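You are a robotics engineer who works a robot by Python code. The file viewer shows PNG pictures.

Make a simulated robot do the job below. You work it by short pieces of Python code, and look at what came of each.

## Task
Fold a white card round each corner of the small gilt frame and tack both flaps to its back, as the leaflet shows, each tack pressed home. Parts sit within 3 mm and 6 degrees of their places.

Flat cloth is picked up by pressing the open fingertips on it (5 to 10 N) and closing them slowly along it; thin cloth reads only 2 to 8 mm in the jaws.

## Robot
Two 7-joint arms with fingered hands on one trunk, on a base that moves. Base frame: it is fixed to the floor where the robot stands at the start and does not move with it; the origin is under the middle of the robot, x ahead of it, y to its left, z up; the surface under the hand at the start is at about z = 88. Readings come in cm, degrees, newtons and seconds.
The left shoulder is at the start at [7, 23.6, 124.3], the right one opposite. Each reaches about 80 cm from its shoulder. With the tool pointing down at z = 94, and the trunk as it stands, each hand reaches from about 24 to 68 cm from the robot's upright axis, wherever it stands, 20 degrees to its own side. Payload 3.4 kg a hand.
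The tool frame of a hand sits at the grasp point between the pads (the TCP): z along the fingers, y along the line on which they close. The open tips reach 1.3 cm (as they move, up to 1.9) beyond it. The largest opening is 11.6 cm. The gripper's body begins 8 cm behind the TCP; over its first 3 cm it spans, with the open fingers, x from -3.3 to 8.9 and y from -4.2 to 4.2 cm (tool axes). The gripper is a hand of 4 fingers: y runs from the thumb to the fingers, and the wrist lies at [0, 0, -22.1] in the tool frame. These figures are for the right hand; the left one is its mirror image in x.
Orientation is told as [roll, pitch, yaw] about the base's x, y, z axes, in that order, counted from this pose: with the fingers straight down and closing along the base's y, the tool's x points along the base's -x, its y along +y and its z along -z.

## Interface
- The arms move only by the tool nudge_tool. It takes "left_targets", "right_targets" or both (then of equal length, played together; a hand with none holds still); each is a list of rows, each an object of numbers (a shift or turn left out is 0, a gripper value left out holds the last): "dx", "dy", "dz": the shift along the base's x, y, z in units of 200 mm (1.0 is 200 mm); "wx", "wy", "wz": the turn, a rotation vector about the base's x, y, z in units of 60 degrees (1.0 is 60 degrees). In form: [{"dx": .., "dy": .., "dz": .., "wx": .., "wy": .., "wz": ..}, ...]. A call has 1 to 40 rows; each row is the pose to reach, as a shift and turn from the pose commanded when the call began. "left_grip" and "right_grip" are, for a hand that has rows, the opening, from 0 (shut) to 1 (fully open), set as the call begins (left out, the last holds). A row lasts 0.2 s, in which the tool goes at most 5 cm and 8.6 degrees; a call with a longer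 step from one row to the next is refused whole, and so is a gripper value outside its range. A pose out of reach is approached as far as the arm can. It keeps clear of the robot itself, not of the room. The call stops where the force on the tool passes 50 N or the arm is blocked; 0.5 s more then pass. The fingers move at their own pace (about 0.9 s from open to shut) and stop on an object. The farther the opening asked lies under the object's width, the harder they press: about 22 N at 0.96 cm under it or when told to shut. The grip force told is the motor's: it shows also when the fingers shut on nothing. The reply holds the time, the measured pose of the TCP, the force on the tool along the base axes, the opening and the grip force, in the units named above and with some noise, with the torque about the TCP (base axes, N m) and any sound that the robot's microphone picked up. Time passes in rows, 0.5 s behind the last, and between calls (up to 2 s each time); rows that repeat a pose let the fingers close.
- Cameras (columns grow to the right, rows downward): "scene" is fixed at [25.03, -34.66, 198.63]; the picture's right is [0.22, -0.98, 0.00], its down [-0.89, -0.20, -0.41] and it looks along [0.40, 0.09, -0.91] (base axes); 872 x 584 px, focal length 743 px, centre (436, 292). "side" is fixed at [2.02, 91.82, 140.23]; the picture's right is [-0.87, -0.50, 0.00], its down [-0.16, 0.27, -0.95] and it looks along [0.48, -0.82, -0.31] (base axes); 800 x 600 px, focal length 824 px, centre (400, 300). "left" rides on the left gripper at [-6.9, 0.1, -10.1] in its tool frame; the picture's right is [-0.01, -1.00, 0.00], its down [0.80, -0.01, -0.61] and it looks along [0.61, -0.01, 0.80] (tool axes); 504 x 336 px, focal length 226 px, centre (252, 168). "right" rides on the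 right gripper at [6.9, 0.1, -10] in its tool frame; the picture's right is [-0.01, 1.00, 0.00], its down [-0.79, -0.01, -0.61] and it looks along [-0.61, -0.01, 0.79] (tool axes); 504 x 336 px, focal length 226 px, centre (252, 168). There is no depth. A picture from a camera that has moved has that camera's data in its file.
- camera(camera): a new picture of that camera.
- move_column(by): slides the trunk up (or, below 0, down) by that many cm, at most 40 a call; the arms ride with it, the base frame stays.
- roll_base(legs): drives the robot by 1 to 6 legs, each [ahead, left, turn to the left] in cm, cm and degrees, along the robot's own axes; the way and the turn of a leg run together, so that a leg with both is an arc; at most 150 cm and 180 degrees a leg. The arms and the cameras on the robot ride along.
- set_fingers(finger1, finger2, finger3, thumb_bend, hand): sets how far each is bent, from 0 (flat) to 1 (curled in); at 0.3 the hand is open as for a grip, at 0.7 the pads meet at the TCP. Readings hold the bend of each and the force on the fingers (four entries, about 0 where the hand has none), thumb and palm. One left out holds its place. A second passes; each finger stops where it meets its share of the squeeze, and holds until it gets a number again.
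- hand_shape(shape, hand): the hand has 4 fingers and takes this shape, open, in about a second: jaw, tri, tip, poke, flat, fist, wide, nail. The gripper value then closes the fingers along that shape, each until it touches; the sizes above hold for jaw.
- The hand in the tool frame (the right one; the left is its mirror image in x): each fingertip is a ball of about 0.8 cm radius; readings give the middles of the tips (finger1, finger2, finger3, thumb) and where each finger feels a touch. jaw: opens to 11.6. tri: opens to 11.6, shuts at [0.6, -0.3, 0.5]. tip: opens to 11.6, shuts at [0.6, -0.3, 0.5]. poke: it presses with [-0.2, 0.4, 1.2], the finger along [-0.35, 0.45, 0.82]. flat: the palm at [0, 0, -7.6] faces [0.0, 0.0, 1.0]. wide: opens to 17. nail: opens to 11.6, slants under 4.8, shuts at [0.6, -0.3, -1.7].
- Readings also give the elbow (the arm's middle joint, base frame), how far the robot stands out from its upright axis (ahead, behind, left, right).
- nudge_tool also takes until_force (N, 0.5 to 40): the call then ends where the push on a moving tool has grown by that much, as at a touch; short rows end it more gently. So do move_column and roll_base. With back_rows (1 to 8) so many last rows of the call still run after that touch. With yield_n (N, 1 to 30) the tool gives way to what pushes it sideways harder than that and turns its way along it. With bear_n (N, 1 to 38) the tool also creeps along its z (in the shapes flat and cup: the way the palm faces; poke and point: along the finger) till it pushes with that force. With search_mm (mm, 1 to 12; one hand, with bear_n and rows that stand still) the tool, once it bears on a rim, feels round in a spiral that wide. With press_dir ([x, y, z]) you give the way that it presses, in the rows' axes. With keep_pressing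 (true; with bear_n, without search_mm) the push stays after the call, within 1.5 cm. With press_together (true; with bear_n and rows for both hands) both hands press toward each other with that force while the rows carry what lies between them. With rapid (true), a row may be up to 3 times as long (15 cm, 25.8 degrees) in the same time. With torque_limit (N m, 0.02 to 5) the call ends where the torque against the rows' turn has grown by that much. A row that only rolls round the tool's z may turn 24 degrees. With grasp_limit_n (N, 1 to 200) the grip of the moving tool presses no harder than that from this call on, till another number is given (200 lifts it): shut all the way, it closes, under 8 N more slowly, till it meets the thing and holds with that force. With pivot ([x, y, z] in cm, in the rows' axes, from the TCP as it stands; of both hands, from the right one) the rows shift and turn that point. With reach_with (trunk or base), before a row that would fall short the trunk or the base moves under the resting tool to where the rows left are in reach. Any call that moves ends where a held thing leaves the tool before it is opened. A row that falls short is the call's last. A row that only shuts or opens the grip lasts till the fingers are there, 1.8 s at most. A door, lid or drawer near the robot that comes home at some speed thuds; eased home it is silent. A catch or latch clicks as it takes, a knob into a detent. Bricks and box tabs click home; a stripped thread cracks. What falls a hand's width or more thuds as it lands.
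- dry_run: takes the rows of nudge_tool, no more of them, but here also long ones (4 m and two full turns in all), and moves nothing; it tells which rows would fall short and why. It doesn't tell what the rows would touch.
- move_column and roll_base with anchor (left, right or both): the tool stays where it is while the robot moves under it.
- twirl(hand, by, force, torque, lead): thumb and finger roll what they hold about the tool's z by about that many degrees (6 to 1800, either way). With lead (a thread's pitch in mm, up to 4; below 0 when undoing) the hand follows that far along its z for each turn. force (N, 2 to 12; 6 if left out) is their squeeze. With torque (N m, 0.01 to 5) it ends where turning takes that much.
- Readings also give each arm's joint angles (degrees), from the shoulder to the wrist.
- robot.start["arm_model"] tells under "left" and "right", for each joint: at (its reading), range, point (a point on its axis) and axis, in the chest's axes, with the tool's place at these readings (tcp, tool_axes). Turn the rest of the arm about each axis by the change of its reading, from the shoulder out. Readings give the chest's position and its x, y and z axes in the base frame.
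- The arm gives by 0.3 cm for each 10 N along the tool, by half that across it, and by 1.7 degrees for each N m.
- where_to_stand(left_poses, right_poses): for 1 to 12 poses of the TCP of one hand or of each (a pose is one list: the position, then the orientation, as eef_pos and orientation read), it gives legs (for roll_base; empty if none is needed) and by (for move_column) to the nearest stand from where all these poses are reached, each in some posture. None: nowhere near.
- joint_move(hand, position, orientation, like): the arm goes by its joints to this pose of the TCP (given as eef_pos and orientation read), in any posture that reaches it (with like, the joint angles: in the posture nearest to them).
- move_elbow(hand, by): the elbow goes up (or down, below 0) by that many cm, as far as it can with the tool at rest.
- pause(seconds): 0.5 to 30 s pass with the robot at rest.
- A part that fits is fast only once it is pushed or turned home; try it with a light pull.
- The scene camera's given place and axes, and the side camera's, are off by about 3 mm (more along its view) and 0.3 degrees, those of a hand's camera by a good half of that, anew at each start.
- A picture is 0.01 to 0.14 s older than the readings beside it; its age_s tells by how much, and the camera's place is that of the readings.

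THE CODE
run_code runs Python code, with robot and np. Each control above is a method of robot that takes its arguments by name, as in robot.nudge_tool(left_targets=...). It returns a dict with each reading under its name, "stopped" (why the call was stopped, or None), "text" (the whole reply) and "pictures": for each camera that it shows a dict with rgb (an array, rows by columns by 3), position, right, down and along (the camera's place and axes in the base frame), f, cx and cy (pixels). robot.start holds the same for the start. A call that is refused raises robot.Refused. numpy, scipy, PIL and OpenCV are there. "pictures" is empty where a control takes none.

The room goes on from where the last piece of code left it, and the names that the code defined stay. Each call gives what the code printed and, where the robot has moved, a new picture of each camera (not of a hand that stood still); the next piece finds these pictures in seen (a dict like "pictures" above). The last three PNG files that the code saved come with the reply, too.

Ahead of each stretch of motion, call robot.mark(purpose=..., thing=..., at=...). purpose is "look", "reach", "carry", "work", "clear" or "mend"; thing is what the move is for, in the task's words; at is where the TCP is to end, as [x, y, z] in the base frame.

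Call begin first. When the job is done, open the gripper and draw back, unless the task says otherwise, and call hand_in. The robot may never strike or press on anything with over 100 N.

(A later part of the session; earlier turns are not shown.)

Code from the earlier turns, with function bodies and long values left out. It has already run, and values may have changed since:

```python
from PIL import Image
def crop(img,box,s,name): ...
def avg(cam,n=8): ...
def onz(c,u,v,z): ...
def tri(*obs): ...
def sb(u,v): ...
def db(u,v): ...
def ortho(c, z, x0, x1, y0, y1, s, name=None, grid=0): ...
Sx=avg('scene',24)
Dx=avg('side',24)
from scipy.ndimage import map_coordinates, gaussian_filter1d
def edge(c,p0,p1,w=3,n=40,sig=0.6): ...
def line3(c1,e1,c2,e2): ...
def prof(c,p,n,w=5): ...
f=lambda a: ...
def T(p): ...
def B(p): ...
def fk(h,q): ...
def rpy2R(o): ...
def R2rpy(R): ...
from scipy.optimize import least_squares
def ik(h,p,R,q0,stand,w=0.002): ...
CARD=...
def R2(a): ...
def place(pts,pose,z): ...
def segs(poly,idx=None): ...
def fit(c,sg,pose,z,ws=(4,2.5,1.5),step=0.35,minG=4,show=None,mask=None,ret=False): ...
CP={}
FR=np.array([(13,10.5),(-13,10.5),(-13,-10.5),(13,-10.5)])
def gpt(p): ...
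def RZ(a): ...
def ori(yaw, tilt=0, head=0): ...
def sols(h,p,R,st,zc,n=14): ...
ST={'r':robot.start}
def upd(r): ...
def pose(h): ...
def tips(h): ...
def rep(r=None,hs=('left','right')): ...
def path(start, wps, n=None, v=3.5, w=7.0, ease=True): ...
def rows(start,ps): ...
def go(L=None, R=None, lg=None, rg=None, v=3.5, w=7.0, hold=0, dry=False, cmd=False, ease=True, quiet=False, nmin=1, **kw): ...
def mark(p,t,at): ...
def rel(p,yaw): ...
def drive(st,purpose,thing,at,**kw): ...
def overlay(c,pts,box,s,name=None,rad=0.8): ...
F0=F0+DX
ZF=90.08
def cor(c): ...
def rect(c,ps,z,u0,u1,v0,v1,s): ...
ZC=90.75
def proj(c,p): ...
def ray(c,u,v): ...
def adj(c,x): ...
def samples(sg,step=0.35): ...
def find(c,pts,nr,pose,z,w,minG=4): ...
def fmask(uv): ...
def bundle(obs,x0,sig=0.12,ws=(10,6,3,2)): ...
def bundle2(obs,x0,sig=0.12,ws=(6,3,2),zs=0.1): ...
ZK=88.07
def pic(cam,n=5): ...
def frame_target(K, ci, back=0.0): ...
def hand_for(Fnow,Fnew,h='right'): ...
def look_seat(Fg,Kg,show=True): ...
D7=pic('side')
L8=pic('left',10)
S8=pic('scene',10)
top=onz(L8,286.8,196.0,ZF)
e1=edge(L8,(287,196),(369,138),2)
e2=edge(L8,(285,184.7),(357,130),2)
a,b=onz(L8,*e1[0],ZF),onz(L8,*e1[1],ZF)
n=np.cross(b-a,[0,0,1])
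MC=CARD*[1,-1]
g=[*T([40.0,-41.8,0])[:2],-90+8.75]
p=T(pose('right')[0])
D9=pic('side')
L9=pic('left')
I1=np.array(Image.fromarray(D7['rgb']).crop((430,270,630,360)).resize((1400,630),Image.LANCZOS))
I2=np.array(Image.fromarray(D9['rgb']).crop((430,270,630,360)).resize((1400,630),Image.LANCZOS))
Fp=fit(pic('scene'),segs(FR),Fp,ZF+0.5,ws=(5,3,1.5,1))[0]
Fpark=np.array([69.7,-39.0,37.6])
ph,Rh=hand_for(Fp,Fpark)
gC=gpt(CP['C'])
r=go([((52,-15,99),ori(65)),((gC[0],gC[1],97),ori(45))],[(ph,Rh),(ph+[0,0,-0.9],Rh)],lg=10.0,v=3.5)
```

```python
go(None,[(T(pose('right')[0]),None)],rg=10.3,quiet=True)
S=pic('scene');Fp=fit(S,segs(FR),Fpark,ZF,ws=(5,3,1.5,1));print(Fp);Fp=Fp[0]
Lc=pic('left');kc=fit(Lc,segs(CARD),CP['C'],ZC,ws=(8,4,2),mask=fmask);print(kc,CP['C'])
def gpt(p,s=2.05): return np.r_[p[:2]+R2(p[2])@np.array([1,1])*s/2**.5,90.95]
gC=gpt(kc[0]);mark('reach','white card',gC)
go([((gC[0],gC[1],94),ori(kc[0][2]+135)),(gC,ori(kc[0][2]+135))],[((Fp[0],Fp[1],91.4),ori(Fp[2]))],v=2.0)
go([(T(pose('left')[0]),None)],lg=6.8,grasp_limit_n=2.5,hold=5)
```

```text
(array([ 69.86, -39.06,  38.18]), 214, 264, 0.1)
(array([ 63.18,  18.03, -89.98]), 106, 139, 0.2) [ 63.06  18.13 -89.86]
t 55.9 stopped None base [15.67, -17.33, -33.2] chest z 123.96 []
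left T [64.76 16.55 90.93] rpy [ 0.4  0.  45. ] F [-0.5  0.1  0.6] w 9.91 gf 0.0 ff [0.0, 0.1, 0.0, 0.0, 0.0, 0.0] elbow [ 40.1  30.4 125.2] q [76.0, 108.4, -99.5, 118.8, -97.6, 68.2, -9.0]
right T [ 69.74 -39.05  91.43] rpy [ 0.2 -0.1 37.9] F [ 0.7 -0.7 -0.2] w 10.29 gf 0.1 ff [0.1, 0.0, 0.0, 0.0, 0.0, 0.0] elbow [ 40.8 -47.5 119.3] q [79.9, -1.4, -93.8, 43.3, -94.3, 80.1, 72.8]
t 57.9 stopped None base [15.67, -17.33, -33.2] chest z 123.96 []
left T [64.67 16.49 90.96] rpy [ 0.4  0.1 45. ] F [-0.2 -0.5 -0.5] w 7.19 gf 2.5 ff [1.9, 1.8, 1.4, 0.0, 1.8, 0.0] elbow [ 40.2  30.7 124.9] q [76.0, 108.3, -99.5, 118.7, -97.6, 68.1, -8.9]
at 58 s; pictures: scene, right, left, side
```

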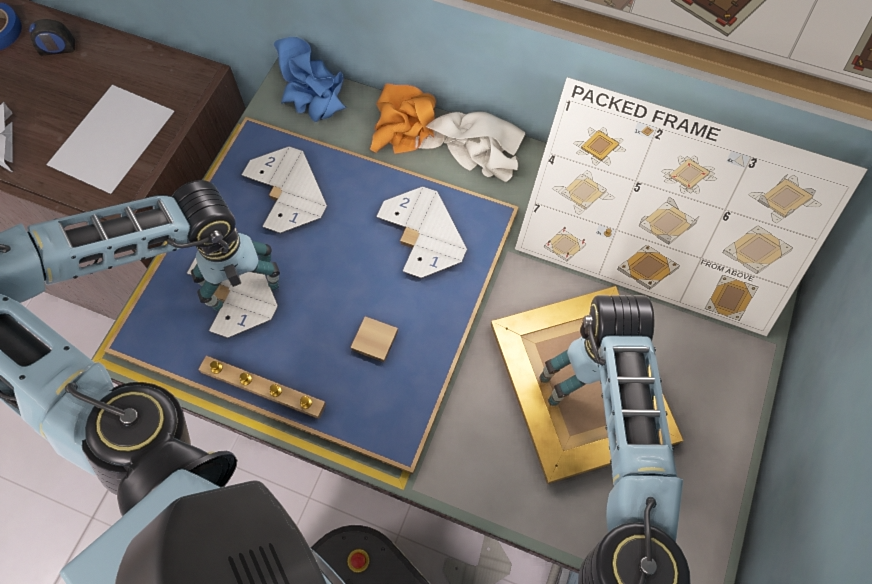

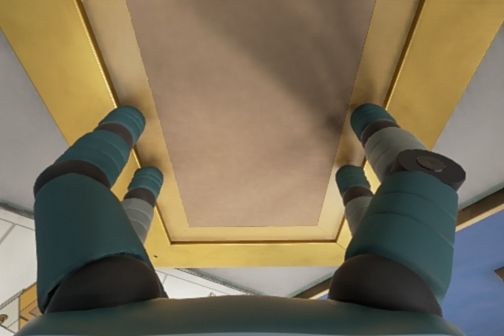

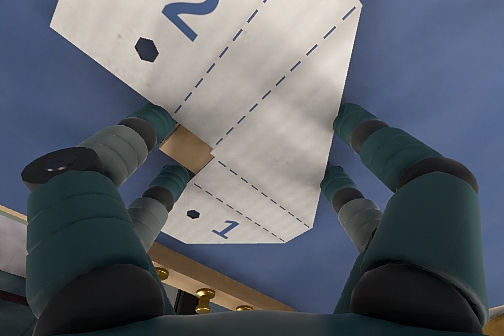

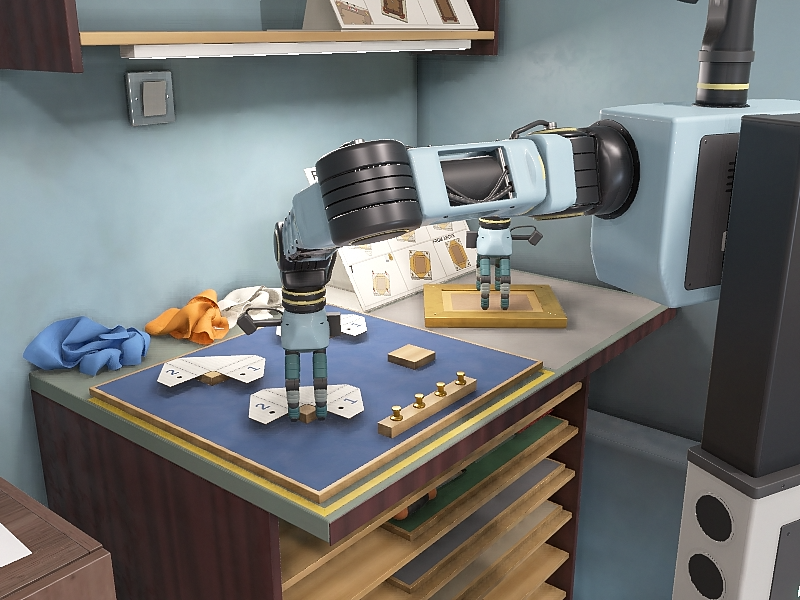

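```python
pL=T(pose('left')[0]);OW=np.array([44.8,-37.1]);AW=-7.5
drop=np.r_[OW+R2(AW)@[2.27,0],88.75];Rd=ori(90+AW,7,AW)
Lw=[(pL+[0,0,3.5],ori(45)),((62,8,96),ori(48)),((52,-20,95),ori(70,3,AW)),((47.3,-33,92),Rd),(drop+[0,0,1.3],Rd)]
print(go(Lw,dry=True).split('\n')[0])
mark('carry','white card',drop)
go(Lw)
go([(drop,Rd)],v=0.4,ease=False,until_force=2.0,cmd=True);print(tips('left'))
```

```text
every row is in reach
t 63.1 stopped None base [15.67, -17.33, -33.2] chest z 123.94 []
left T [ 47.09 -37.3   89.9 ] rpy [-7.2 -0.1 82.2] F [-1.2  0.1  0.5] w 7.19 gf 3.0 ff [1.9, 1.8, 1.3, 0.0, 1.6, 0.1] elbow [ 57.2  -9.2 115.2] q [72.5, 0.8, -96.2, 94.7, -114.7, 88.1, 112.8]
t 65.0 stopped stopped in row 4 (left hand): the force on the tool changed by as much as was asked; the commanded pose now lies on the row's line, as far along as the tool got base [15.67, -17.33, -33.2] chest z 123.92 []
left T [ 47.12 -37.23  88.82] rpy [-7.1 -0.2 82.2] F [-1.4  0.2  1.1] w 7.12 gf 2.7 ff [3.0, 1.7, 1.1, 0.0, 1.1, 0.0] elbow [ 57.1  -9.5 114.9] q [71.5, 0.7, -97.3, 93.8, -115.6, 87.0, 112.6]
clock: 65.0
[[ 42.82 -34.78  87.84]
 [ 42.49 -38.55  87.71]
 [ 51.31 -39.69  88.89]
 [ 51.64 -35.93  88.97]]
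at 65 s; pictures: scene, left, side
```

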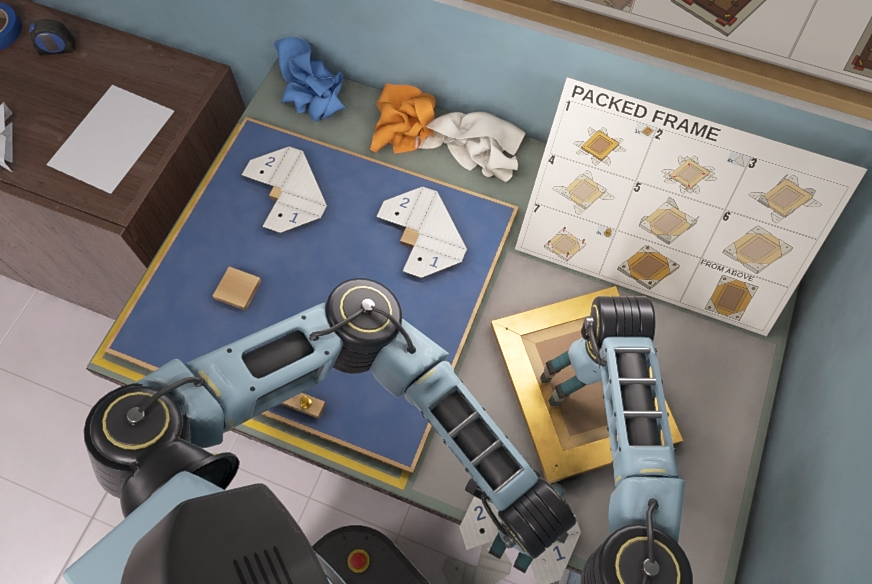

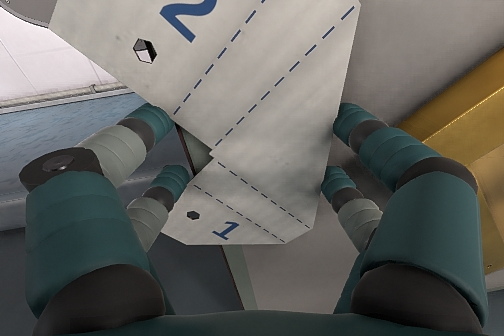

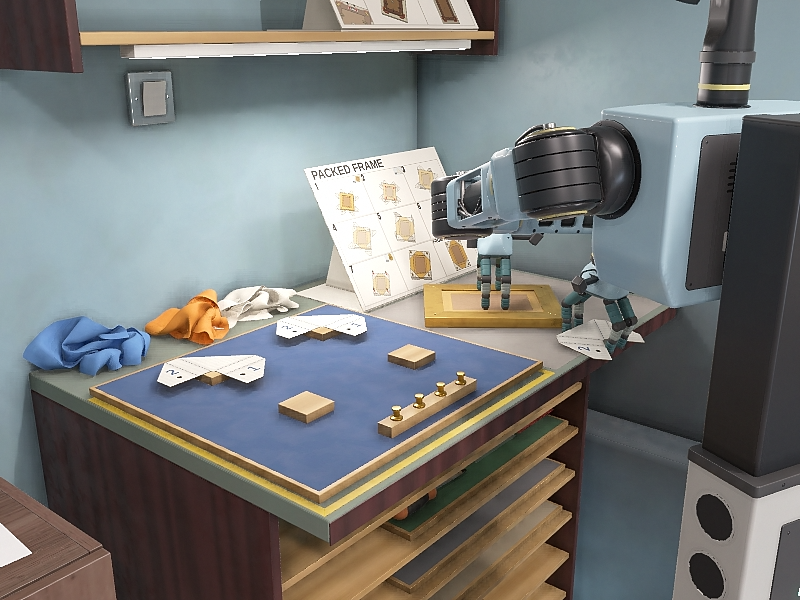

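```python
WAIT=((44,-29,96),ori(82))
def release_card():
    mark('clear','white card',WAIT[0])
    p=T(pose('left')[0])
    go([(p,None)],lg=9.0,hold=1,quiet=True)
    go([(p+[-0.3,0.5,3],None),WAIT],lg=10.5)
release_card()
S=pic('scene');Lc=pic('left');c0=[*OW,AW-45]
Ks=fit(S,segs(CARD,[3,4,5,6,7,8,9]),c0,ZK,ws=(5,3,1.5));print(Ks)
Kl=fit(Lc,segs(CARD),c0,ZK+.08,ws=(8,4,2),show='a.png');print(Kl)
```

```text
t 67.9 stopped None base [15.67, -17.33, -33.2] chest z 123.96 []
left T [ 43.91 -29.02  95.98] rpy [-0.2  0.1 82.1] F [-0.6  0.5 -0.4] w 10.41 gf 0.1 ff [0.0, 0.1, 0.1, 0.0, 0.1, 0.1] elbow [ 59.8  -3.4 116.6] q [74.2, 15.2, -89.1, 119.0, -105.3, 94.5, 119.8]
(array([ 44.91, -37.15, -51.34]), 90, 106, 0.2)
(array([ 45.05, -37.18, -51.3 ]), 139, 139, 0.2)
at 68 s; pictures: scene, left, side, a.png
```

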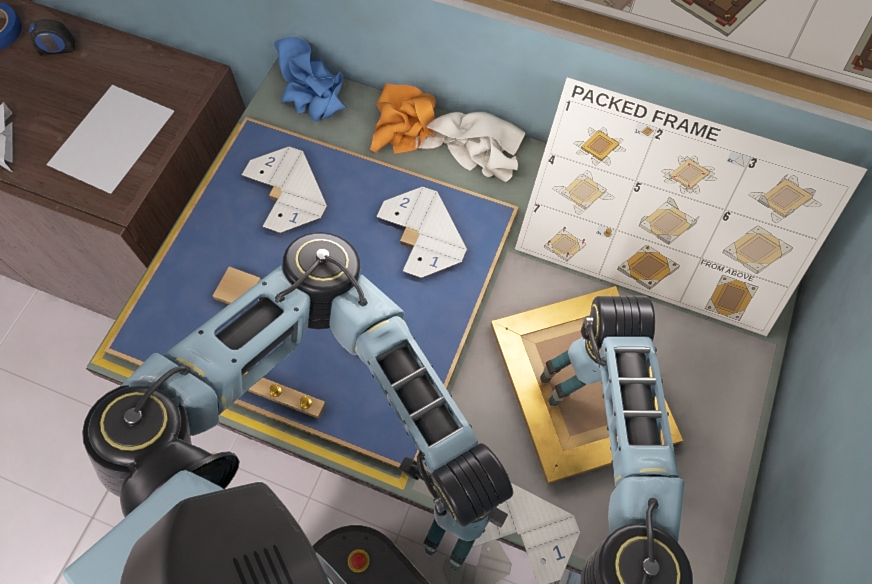

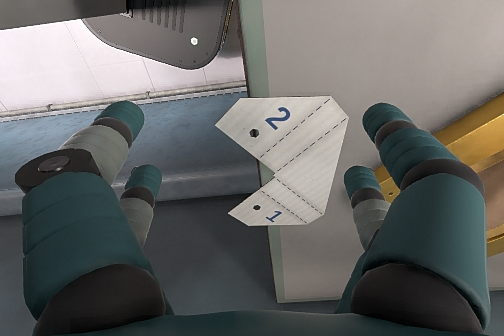

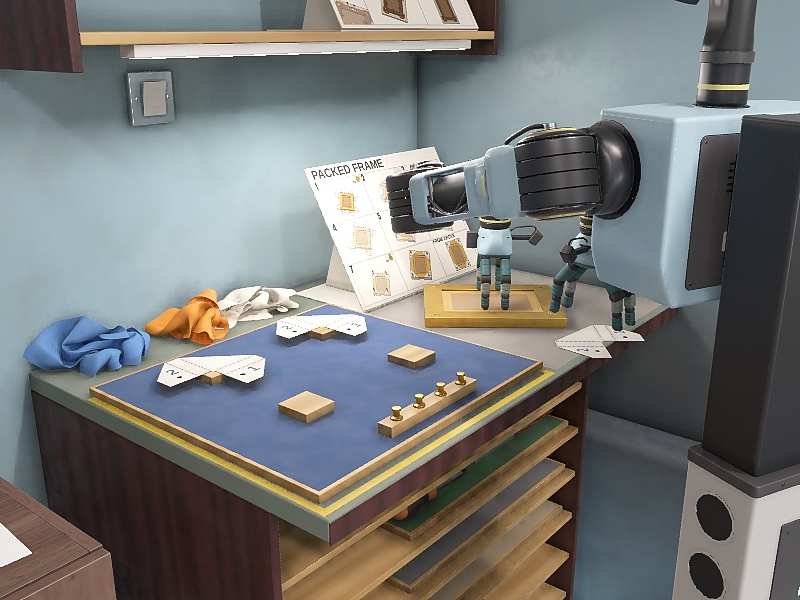

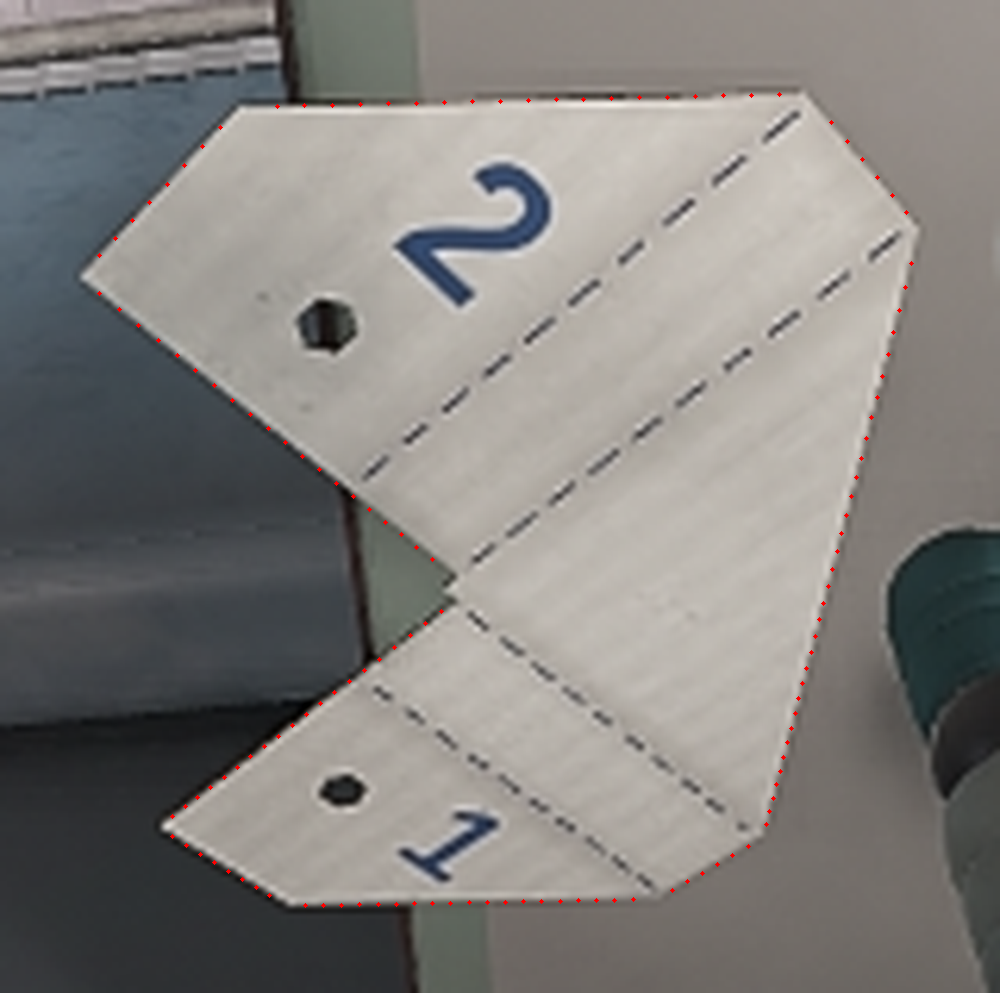

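```python
K=np.array([44.98,-37.17,-51.32])
def grab_frame(Fp,yaw=None,off=(0,0),sp=11.5):
    yaw=Fp[2] if yaw is None else yaw
    c=(Fp[0]+off[0],Fp[1]+off[1])
    go(None,[((*c,90.85),ori(yaw))],v=0.45,ease=False,quiet=True)
    go(None,[((*c,90.85),ori(yaw))],rg=sp,hold=2,cmd=True)
    print(ST['r']['right_fingertips'],ST['r'].get('right_touch'))
mark('reach','gilt frame',(Fp[0],Fp[1],91))
grab_frame(Fp)
p=T(pose('right')[0]);mark('carry','gilt frame',(62,-37.5,91.4))
r=go(None,[(p+[0,0,1.3],None)],v=0.35,hold=1);print(r['right_mean force'],r['right_torque'],r['right_fingertips'],r.get('right_touch'))
def fit6(cams,g,z0,poly=FR,ws=(4,2,1.5),masks=None,idx=None):
    # full pose of a flat outline from several cameras
    x=np.r_[g,z0,0,0];pts,nr=samples(segs(poly,idx))
    def P3(q,x):
        a=place(q,x[:3],x[3]);d=q@R2(x[2]).T;a[:,2]+=d[:,0]*x[4]/57.3+d[:,1]*x[5]/57.3;return a
    for w in ws:
        D=[]
        for c in cams:
            im=c['rgb'].astype(float);ww=w*(2 if c['f']<300 else 1)
            uv=proj(c,P3(pts,x));t=proj(c,P3(pts+.1*nr,x))-uv;t/=np.linalg.norm(t,axis=1)[:,None];n=np.c_[-t[:,1],t[:,0]]
            ss=np.arange(-ww-1,ww+1.01,.1);xy=uv[:,None]+ss[None,:,None]*n[:,None]
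            pr=np.stack([map_coordinates(im[...,ch],[xy[...,1]-.5,xy[...,0]-.5],order=1,mode='nearest') for ch in range(3)],-1)
            gg=np.linalg.norm(gaussian_filter1d(pr,6,axis=1,order=1,mode='nearest'),axis=2)[:,10:-10]*10
            k=gg.argmax(1);ok=(gg.max(1)>4)&(k>0)&(k<gg.shape[1]-1)&(uv[:,0]>3)&(uv[:,1]>3)&(uv[:,0]<im.shape[1]-3)&(uv[:,1]<im.shape[0]-3)
            if c['f']<300: ok&=fmask(uv)
            D.append((c,pts[ok],(uv+ss[10:-10][k][:,None]*n)[ok],n[ok]))
        f=lambda x:np.concatenate([((proj(c,P3(q,x))-e)*n).sum(1) for c,q,e,n in D])
        s=least_squares(f,x,loss='cauchy',f_scale=0.4);x=s.x
    return x,[len(d[1]) for d in D],round(float(np.median(np.abs(s.fun))),2),T(P3(poly,x))
S=pic('scene');D=pic('side');print(fit6([S,D],Fp,ZF+0.7))
crop(D['rgb'],(410,270,610,360),7,'a.png')
```

```text
t 71.3 stopped None base [15.67, -17.33, -33.2] chest z 123.81 []
right T [ 69.87 -39.    91.19] rpy [ 0.1  0.  38.4] F [-1.5  1.6  2.1] w 11.33 gf 0.0 ff [5.4, 8.2, 4.5, 0.0, 10.8, 0.1] elbow [ 40.6 -46.3 119.1] q [79.7, -2.9, -93.8, 41.0, -94.3, 80.0, 71.6]
[[1.95, 6.1, 0.59], [-1.89, 6.08, 0.74], [-1.9, -6.31, 0.49], [1.76, -6.32, 0.66]] [[1.86, 6.78, 0.96], [-1.92, 6.75, 1.13], [-1.91, -7.08, 0.88], [1.88, -6.96, 1.0]]
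t 73.3 stopped None base [15.67, -17.33, -33.2] chest z 123.95 []
right T [ 70.09 -39.    91.93] rpy [-0.1  0.  38.1] F [ 0.2 -0.2 -5.6] w 11.4 gf 0.2 ff [13.5, 14.8, 8.6, 0.0, 19.2, 0.0] elbow [ 40.9 -46.7 119.3] q [80.6, -2.2, -93.7, 42.5, -94.2, 80.8, 72.5]
Traceback (most recent call last):
  File "code43", line 12, in <module>
    r=go(None,[(p+[0,0,1.3],None)],v=0.35,hold=1);print(r['right_mean force'],r['right_torque'],r['right_fingertips'],r.get('right_touch'))
                                                        ~^^^^^^^^^^^^^^^^^^^^
KeyError: 'right_mean force'
at 73 s; pictures: scene, right, side
```

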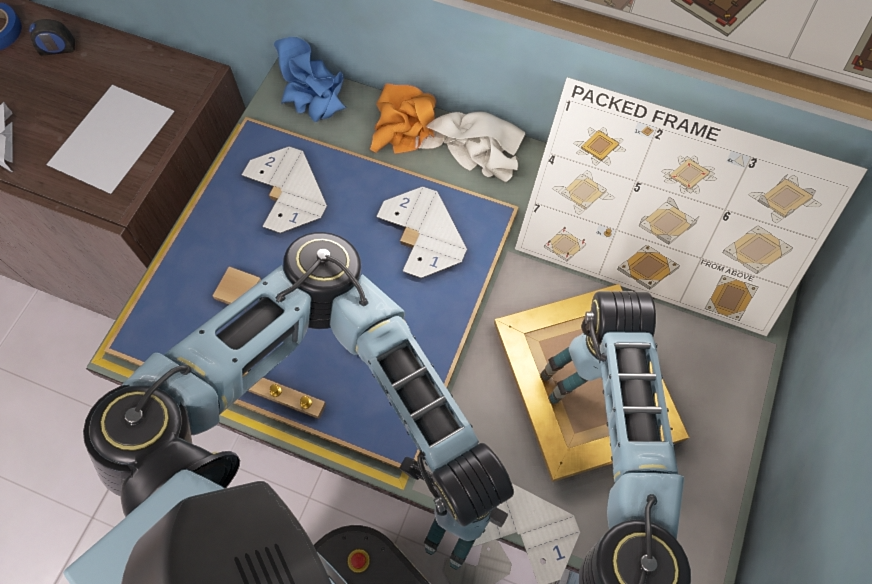

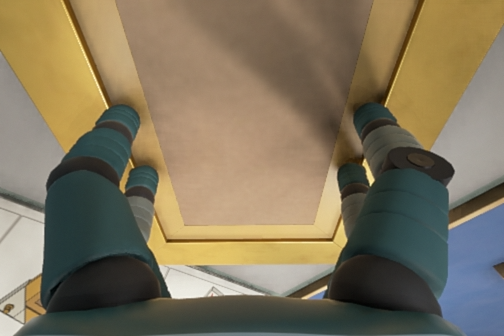

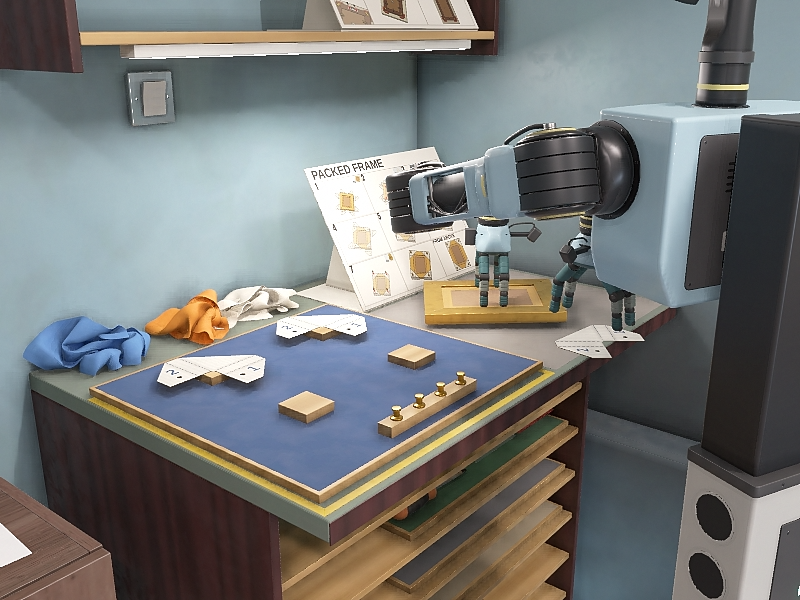

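```python
def fit6(cams,g,z0,poly=FR,ws=(4,2,1.5),idx=None):
    x=np.r_[g[:3],z0,0,0];pts,nr=samples(segs(poly,idx))
    def P3(q,x):
        a=place(q,x[:3],x[3]);d=q@R2(x[2]).T;a[:,2]+=d[:,0]*x[4]/57.3+d[:,1]*x[5]/57.3;return a
    for w in ws:
        D=[]
        for c in cams:
            im=c['rgb'].astype(float);ww=w*(2 if c['f']<300 else 1)
            uv=proj(c,P3(pts,x));t=proj(c,P3(pts+.1*nr,x))-uv;t/=np.linalg.norm(t,axis=1)[:,None];n=np.c_[-t[:,1],t[:,0]]
            ss=np.arange(-ww-1,ww+1.01,.1);xy=uv[:,None]+ss[None,:,None]*n[:,None]
            pr=np.stack([map_coordinates(im[...,ch],[xy[...,1]-.5,xy[...,0]-.5],order=1,mode='nearest') for ch in range(3)],-1)
            gg=np.linalg.norm(gaussian_filter1d(pr,6,axis=1,order=1,mode='nearest'),axis=2)[:,10:-10]*10
            k=gg.argmax(1);ok=(gg.max(1)>4)&(k>0)&(k<gg.shape[1]-1)&(uv[:,0]>3)&(uv[:,1]>3)&(uv[:,0]<im.shape[1]-3)&(uv[:,1]<im.shape[0]-3)
            if c['f']<300: ok&=fmask(uv)
            D.append((c,pts[ok],(uv+ss[10:-10][k][:,None]*n)[ok],n[ok]))
        f=lambda x:np.concatenate([((proj(c,P3(q,x))-e)*n).sum(1) for c,q,e,n in D])
        s=least_squares(f,x,loss='cauchy',f_scale=0.4);x=s.x
    return x,[len(d[1]) for d in D],round(float(np.median(np.abs(s.fun))),2),T(P3(poly,x))
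S=pic('scene');D=pic('side');r6=fit6([S,D],Fp+[0.3,-0.3,0],ZF+0.7);print(r6);print(ST['r']['right_fingertips'],ST['r']['right_touch'])
print('ref flat',fit6([cor(Sx),cor(Dx)],F0,ZF,ws=(2,1.5)))
crop(D['rgb'],(410,270,610,360),7,'a.png')
```

```text
(array([ 70.24, -39.47,  38.23,  90.85,  -1.02,  -1.15]), [219, 235], 0.21, array([[ 73.95, -23.17,  90.46],
       [ 53.53, -39.26,  91.15],
       [ 66.52, -55.76,  91.25],
       [ 86.95, -39.67,  90.56]]))
[[1.95, 6.1, 0.59], [-1.88, 6.12, 0.6], [-1.9, -6.31, 0.49], [1.97, -6.34, 0.62]] [[1.79, 6.82, 0.97], [-1.87, 6.83, 1.14], [-1.78, -6.98, 1.12], [1.93, -6.96, 1.09]]
ref flat (array([ 70.56, -41.23,  -0.18,  90.09,  -0.01,  -0.27]), [264, 245], 0.12, array([[ 83.59, -30.77,  90.03],
       [ 57.59, -30.69,  90.04],
       [ 57.52, -51.69,  90.14],
       [ 83.52, -51.77,  90.13]]))
at 73 s; pictures: a.png
```

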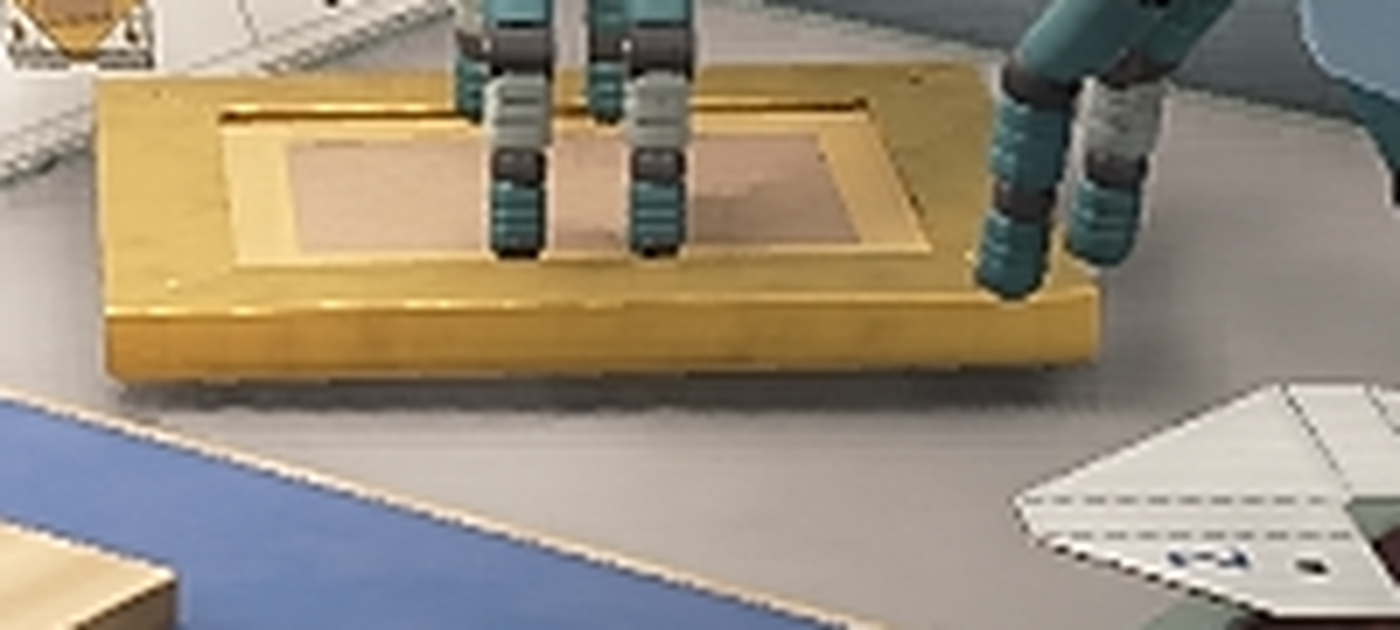

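```python
Fp=r6[0][:3];Ft=frame_target(K,1,0.0);print(Ft)
ph,Rh=hand_for(Fp,Ft)
mark('carry','gilt frame',ph)
r=go(None,[(ph,Rh)],v=1.3)
S=pic('scene');D=pic('side');Lc=pic('left');r6=fit6([S,D],Ft,90.85);print(r6)
Kl=fit(Lc,segs(CARD,[0,1,2,3,5,6]),K,ZK+.08,ws=(6,3,2));print(Kl)
crop(Lc['rgb'],(200,80,400,260),6,'a.png')
```

```text
[ 62.08 -37.29  38.68]
t 75.8 stopped None base [15.67, -17.33, -33.2] chest z 123.95 []
right T [ 61.74 -36.86  91.93] rpy [ 0.1 -0.1 38.8] F [-0.7  0.6 -4.4] w 11.44 gf 0.0 ff [16.8, 21.5, 15.2, 0.0, 23.0, 0.0] elbow [ 37.  -54.6 119.3] q [81.2, 15.4, -95.6, 80.4, -97.2, 80.6, 92.7]
(array([ 62.21, -37.53,  38.67,  90.84,  -1.12,  -2.42]), [190, 246], 0.37, array([[ 65.8 , -21.21,  90.08],
       [ 45.5 , -37.45,  91.17],
       [ 58.62, -53.85,  91.6 ],
       [ 78.92, -37.61,  90.52]]))
(array([ 45.07, -37.19, -51.36]), 81, 81, 0.21)
at 76 s; pictures: scene, right, side, a.png
```

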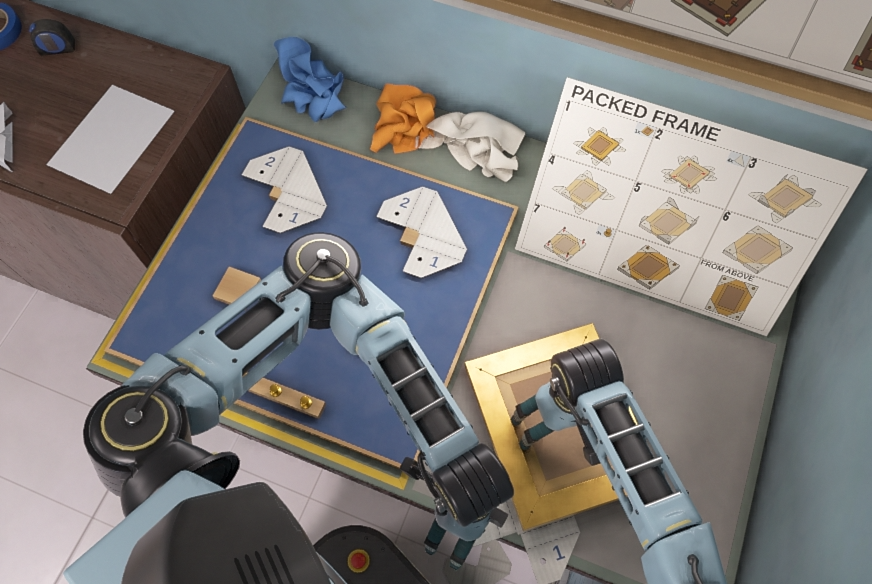

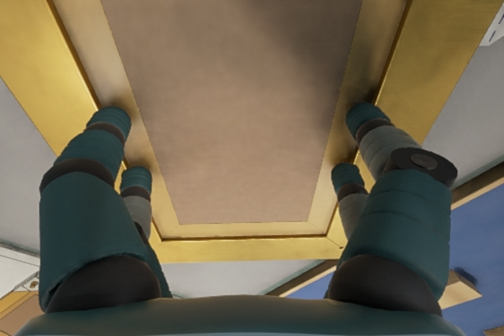

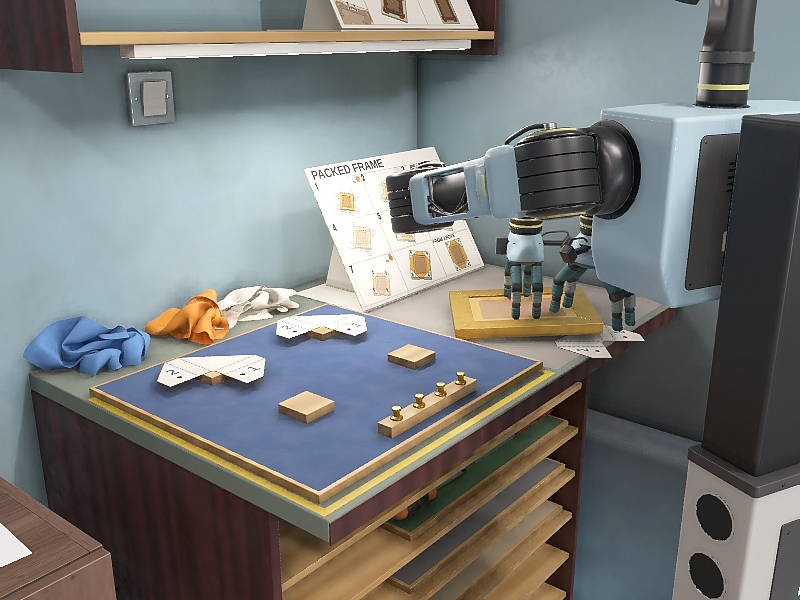

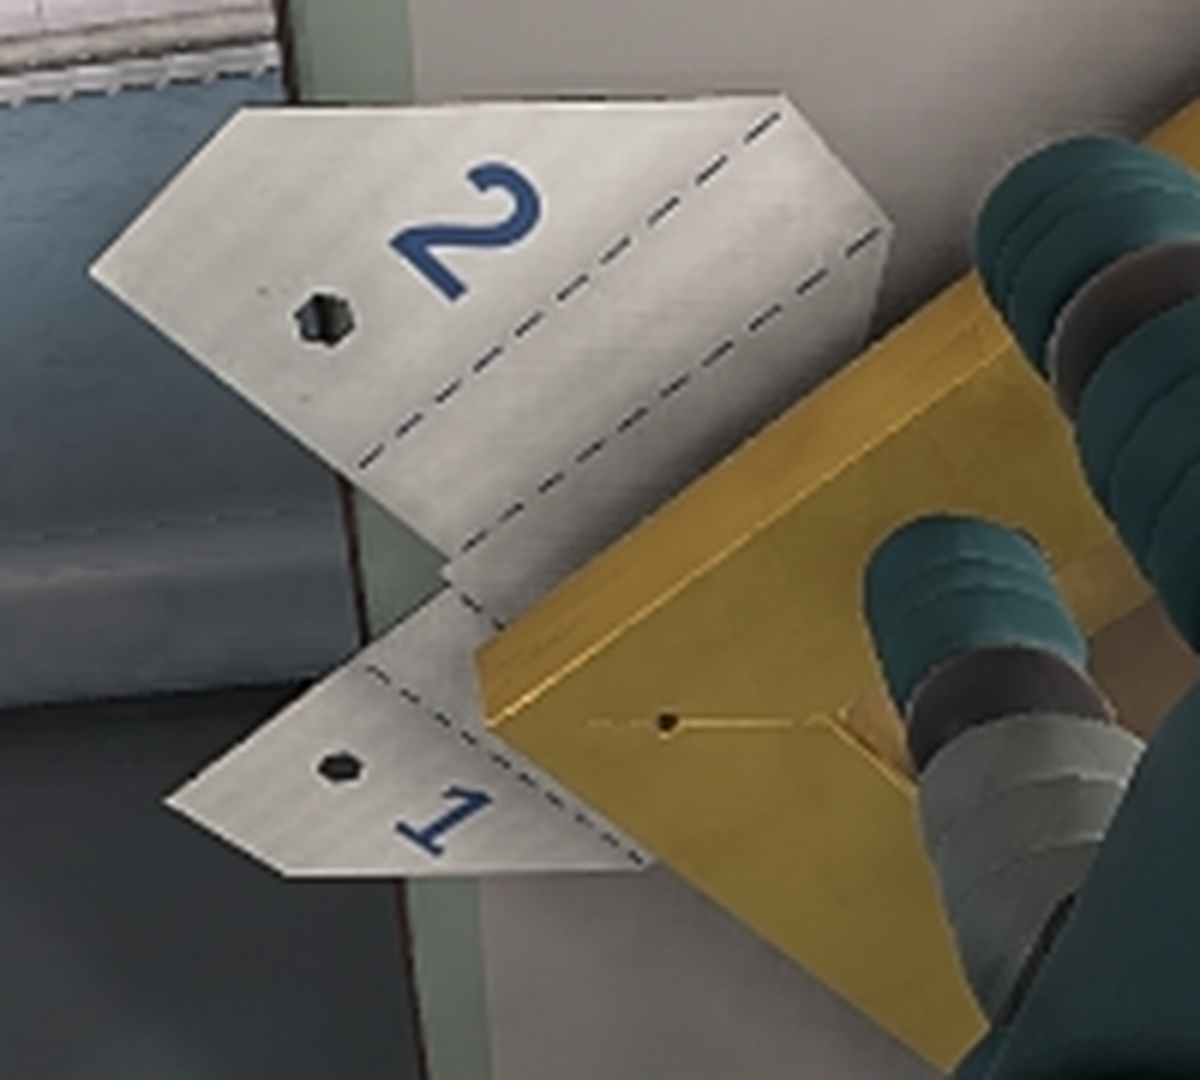

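```python
def corner_lines(Lc,Kl,z,g=(0.28,0.28,0),show=None,ws=(8,4,2)):
    # frame corner in card coordinates from the left picture
    c=np.r_[Kl[:2]+R2(Kl[2])@g[:2],Kl[2]+g[2]]
    r=fit(Lc,[((0,0),(7,0)),((0,0),(0,8))],c,z,ws=ws,show=show,mask=fmask,minG=2.5)
    return np.r_[R2(-Kl[2])@(r[0][:2]-Kl[:2]),r[0][2]-Kl[2]],r
p3,e=tri((Lc,281.2,200.8),(S,528.2,528.3));print(T(p3),e,ST['r']['right_fingertips'])
p=T(pose('right')[0])
go(None,[(p+[-0.08,0.3,-0.6],None)],v=0.3)
S=pic('scene');D=pic('side');Lc=pic('left');r6=fit6([S,D],Ft,90.4);print(r6)
Kl=fit(Lc,segs(CARD,[0,1,2,3,5,6]),K,ZK+.08,ws=(6,3,2));print(Kl)
print(corner_lines(Lc,Kl[0],r6[3][1,2],show='a.png'),ST['r']['right_fingertips'])
```

```text
[ 45.79 -38.04  90.91] [0.15, 0.15] [[1.86, 5.89, 0.67], [-1.92, 5.96, 0.83], [-1.85, -6.48, 0.49], [1.98, -6.47, 0.51]]
t 78.1 stopped None base [15.67, -17.33, -33.2] chest z 123.97 []
right T [ 61.72 -36.67  91.59] rpy [ 0.1 -0.1 38.8] F [-0.1  0.1 -0.2] w 11.49 gf 0.0 ff [0.0, 0.1, 0.0, 0.0, 0.0, 0.0] elbow [ 37.  -54.4 119.3] q [80.7, 14.9, -95.8, 80.0, -97.5, 80.3, 92.9]
(array([ 62.41, -37.52,  39.46,  89.88,  -0.22,  -0.48]), [185, 215], 0.3, array([[ 65.77, -21.15,  89.73],
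       [ 45.7 , -37.67,  89.95],
       [ 59.05, -53.89,  90.03],
       [ 79.12, -37.36,  89.82]]))
(array([ 45.08, -37.21, -51.28]), 81, 81, 0.21)
(array([ 1.19, -0.07,  0.68]), (array([ 45.77, -38.18, -50.6 ]), 34, 41, 0.13)) [[1.85, 6.62, 0.58], [-1.86, 6.61, 0.47], [-1.9, -6.63, 0.5], [1.98, -6.47, 0.51]]
at 78 s; pictures: scene, right, side, a.png
```

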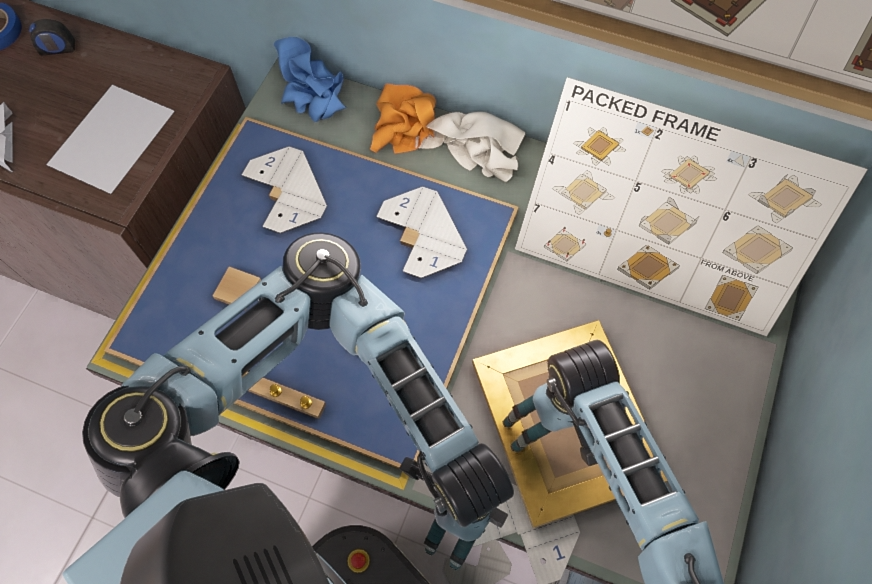

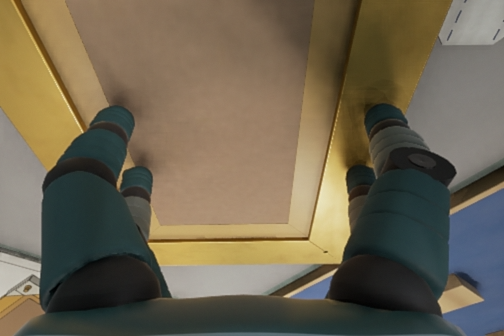

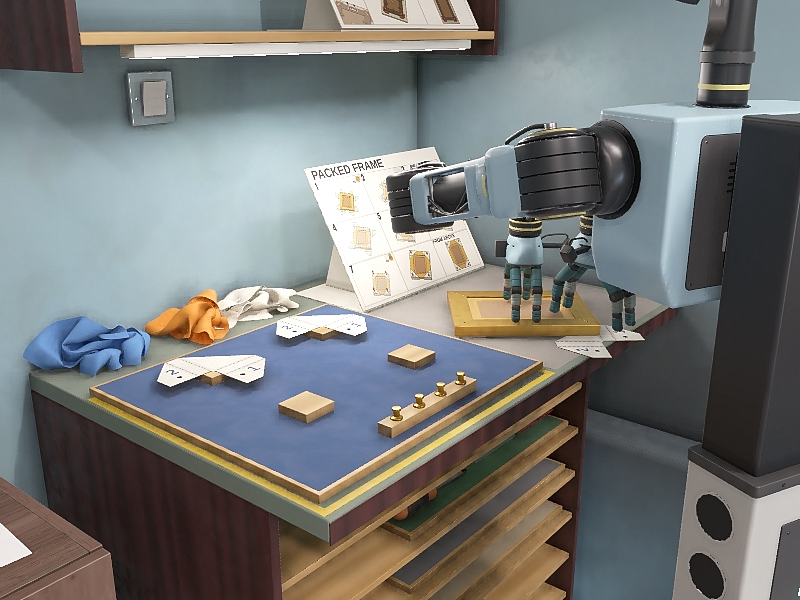

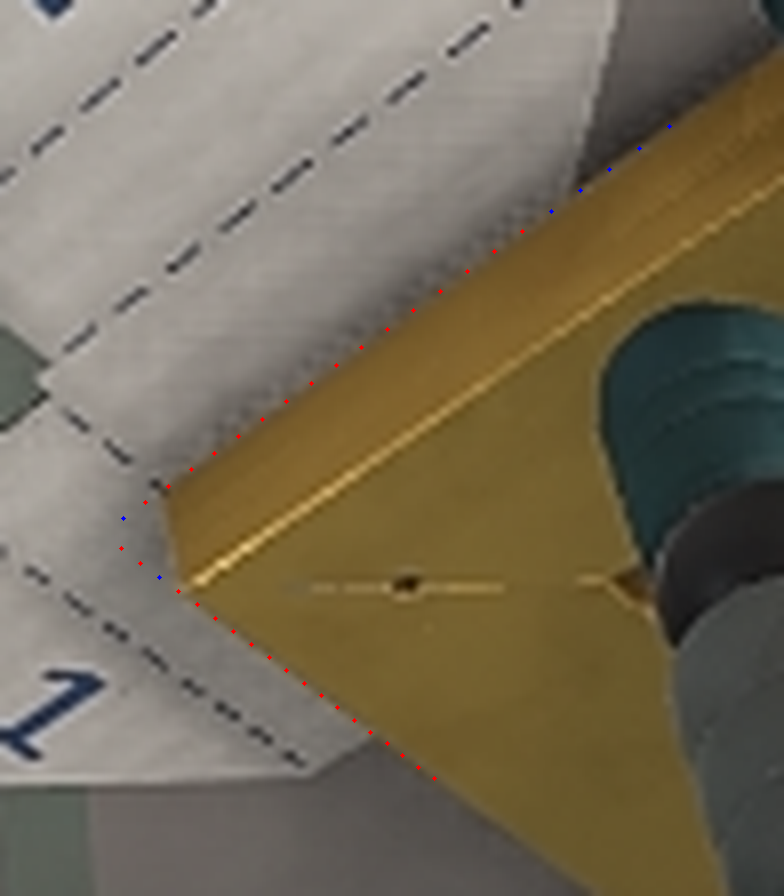

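```python
def frame_from_px(S,pa,pb,ci):
    # pa: pixel of corner ci, pb: pixel of corner ci-1
    a=T(onz(S,*pa,ZF))[:2];b=T(onz(S,*pb,ZF))[:2];d=FR[(ci-1)%4]-FR[ci]
    yaw=np.degrees(np.arctan2(*(b-a)[::-1])-np.arctan2(*d[::-1]));return np.r_[a-R2(yaw)@FR[ci],yaw]
g=frame_from_px(S,(533,528),(473,358),1)
r6=fit6([S,D],g,ZF+.05,ws=(2,1.5,1));print(r6)
Fs=fit(S,segs(FR),g,ZF+.08,ws=(2,1.5,1),show='b.png');print(Fs)
Ks=fit(S,segs(CARD,[5,6,7,8]),K,ZK,ws=(2,1.5));print(Ks)
def seat(Fp,K,ci):
    c=Fp[:2]+R2(Fp[2])@FR[ci];off={1:90,0:180,3:270,2:0}[ci]
    return np.r_[R2(-K[2])@(c-K[:2]),(Fp[2]-K[2]-off+180)%360-180]
print('corner in card',seat(Fs[0],K,1))
print(T(tri((Lc,283.3,197.3),(S,*proj(S,B(r6[3][1]))))[0]))
crop(Lc['rgb'],(250,150,330,230),12,'a.png')
```

```text
(array([ 63.23, -38.62,  39.59,  90.14,   0.02,   0.19]), [225, 217], 0.2, array([[ 66.56, -22.24,  90.2 ],
       [ 46.52, -38.81,  90.14],
       [ 59.9 , -54.99,  90.09],
       [ 79.94, -38.43,  90.15]]))
(array([ 63.2 , -38.62,  39.45]), 223, 264, 0.12)
(array([ 44.87, -37.17, -50.81]), 44, 53, 0.16)
corner in card [2.19 0.17 0.77]
[ 46.25 -38.81  89.74]
at 78 s; pictures: b.png, a.png
```

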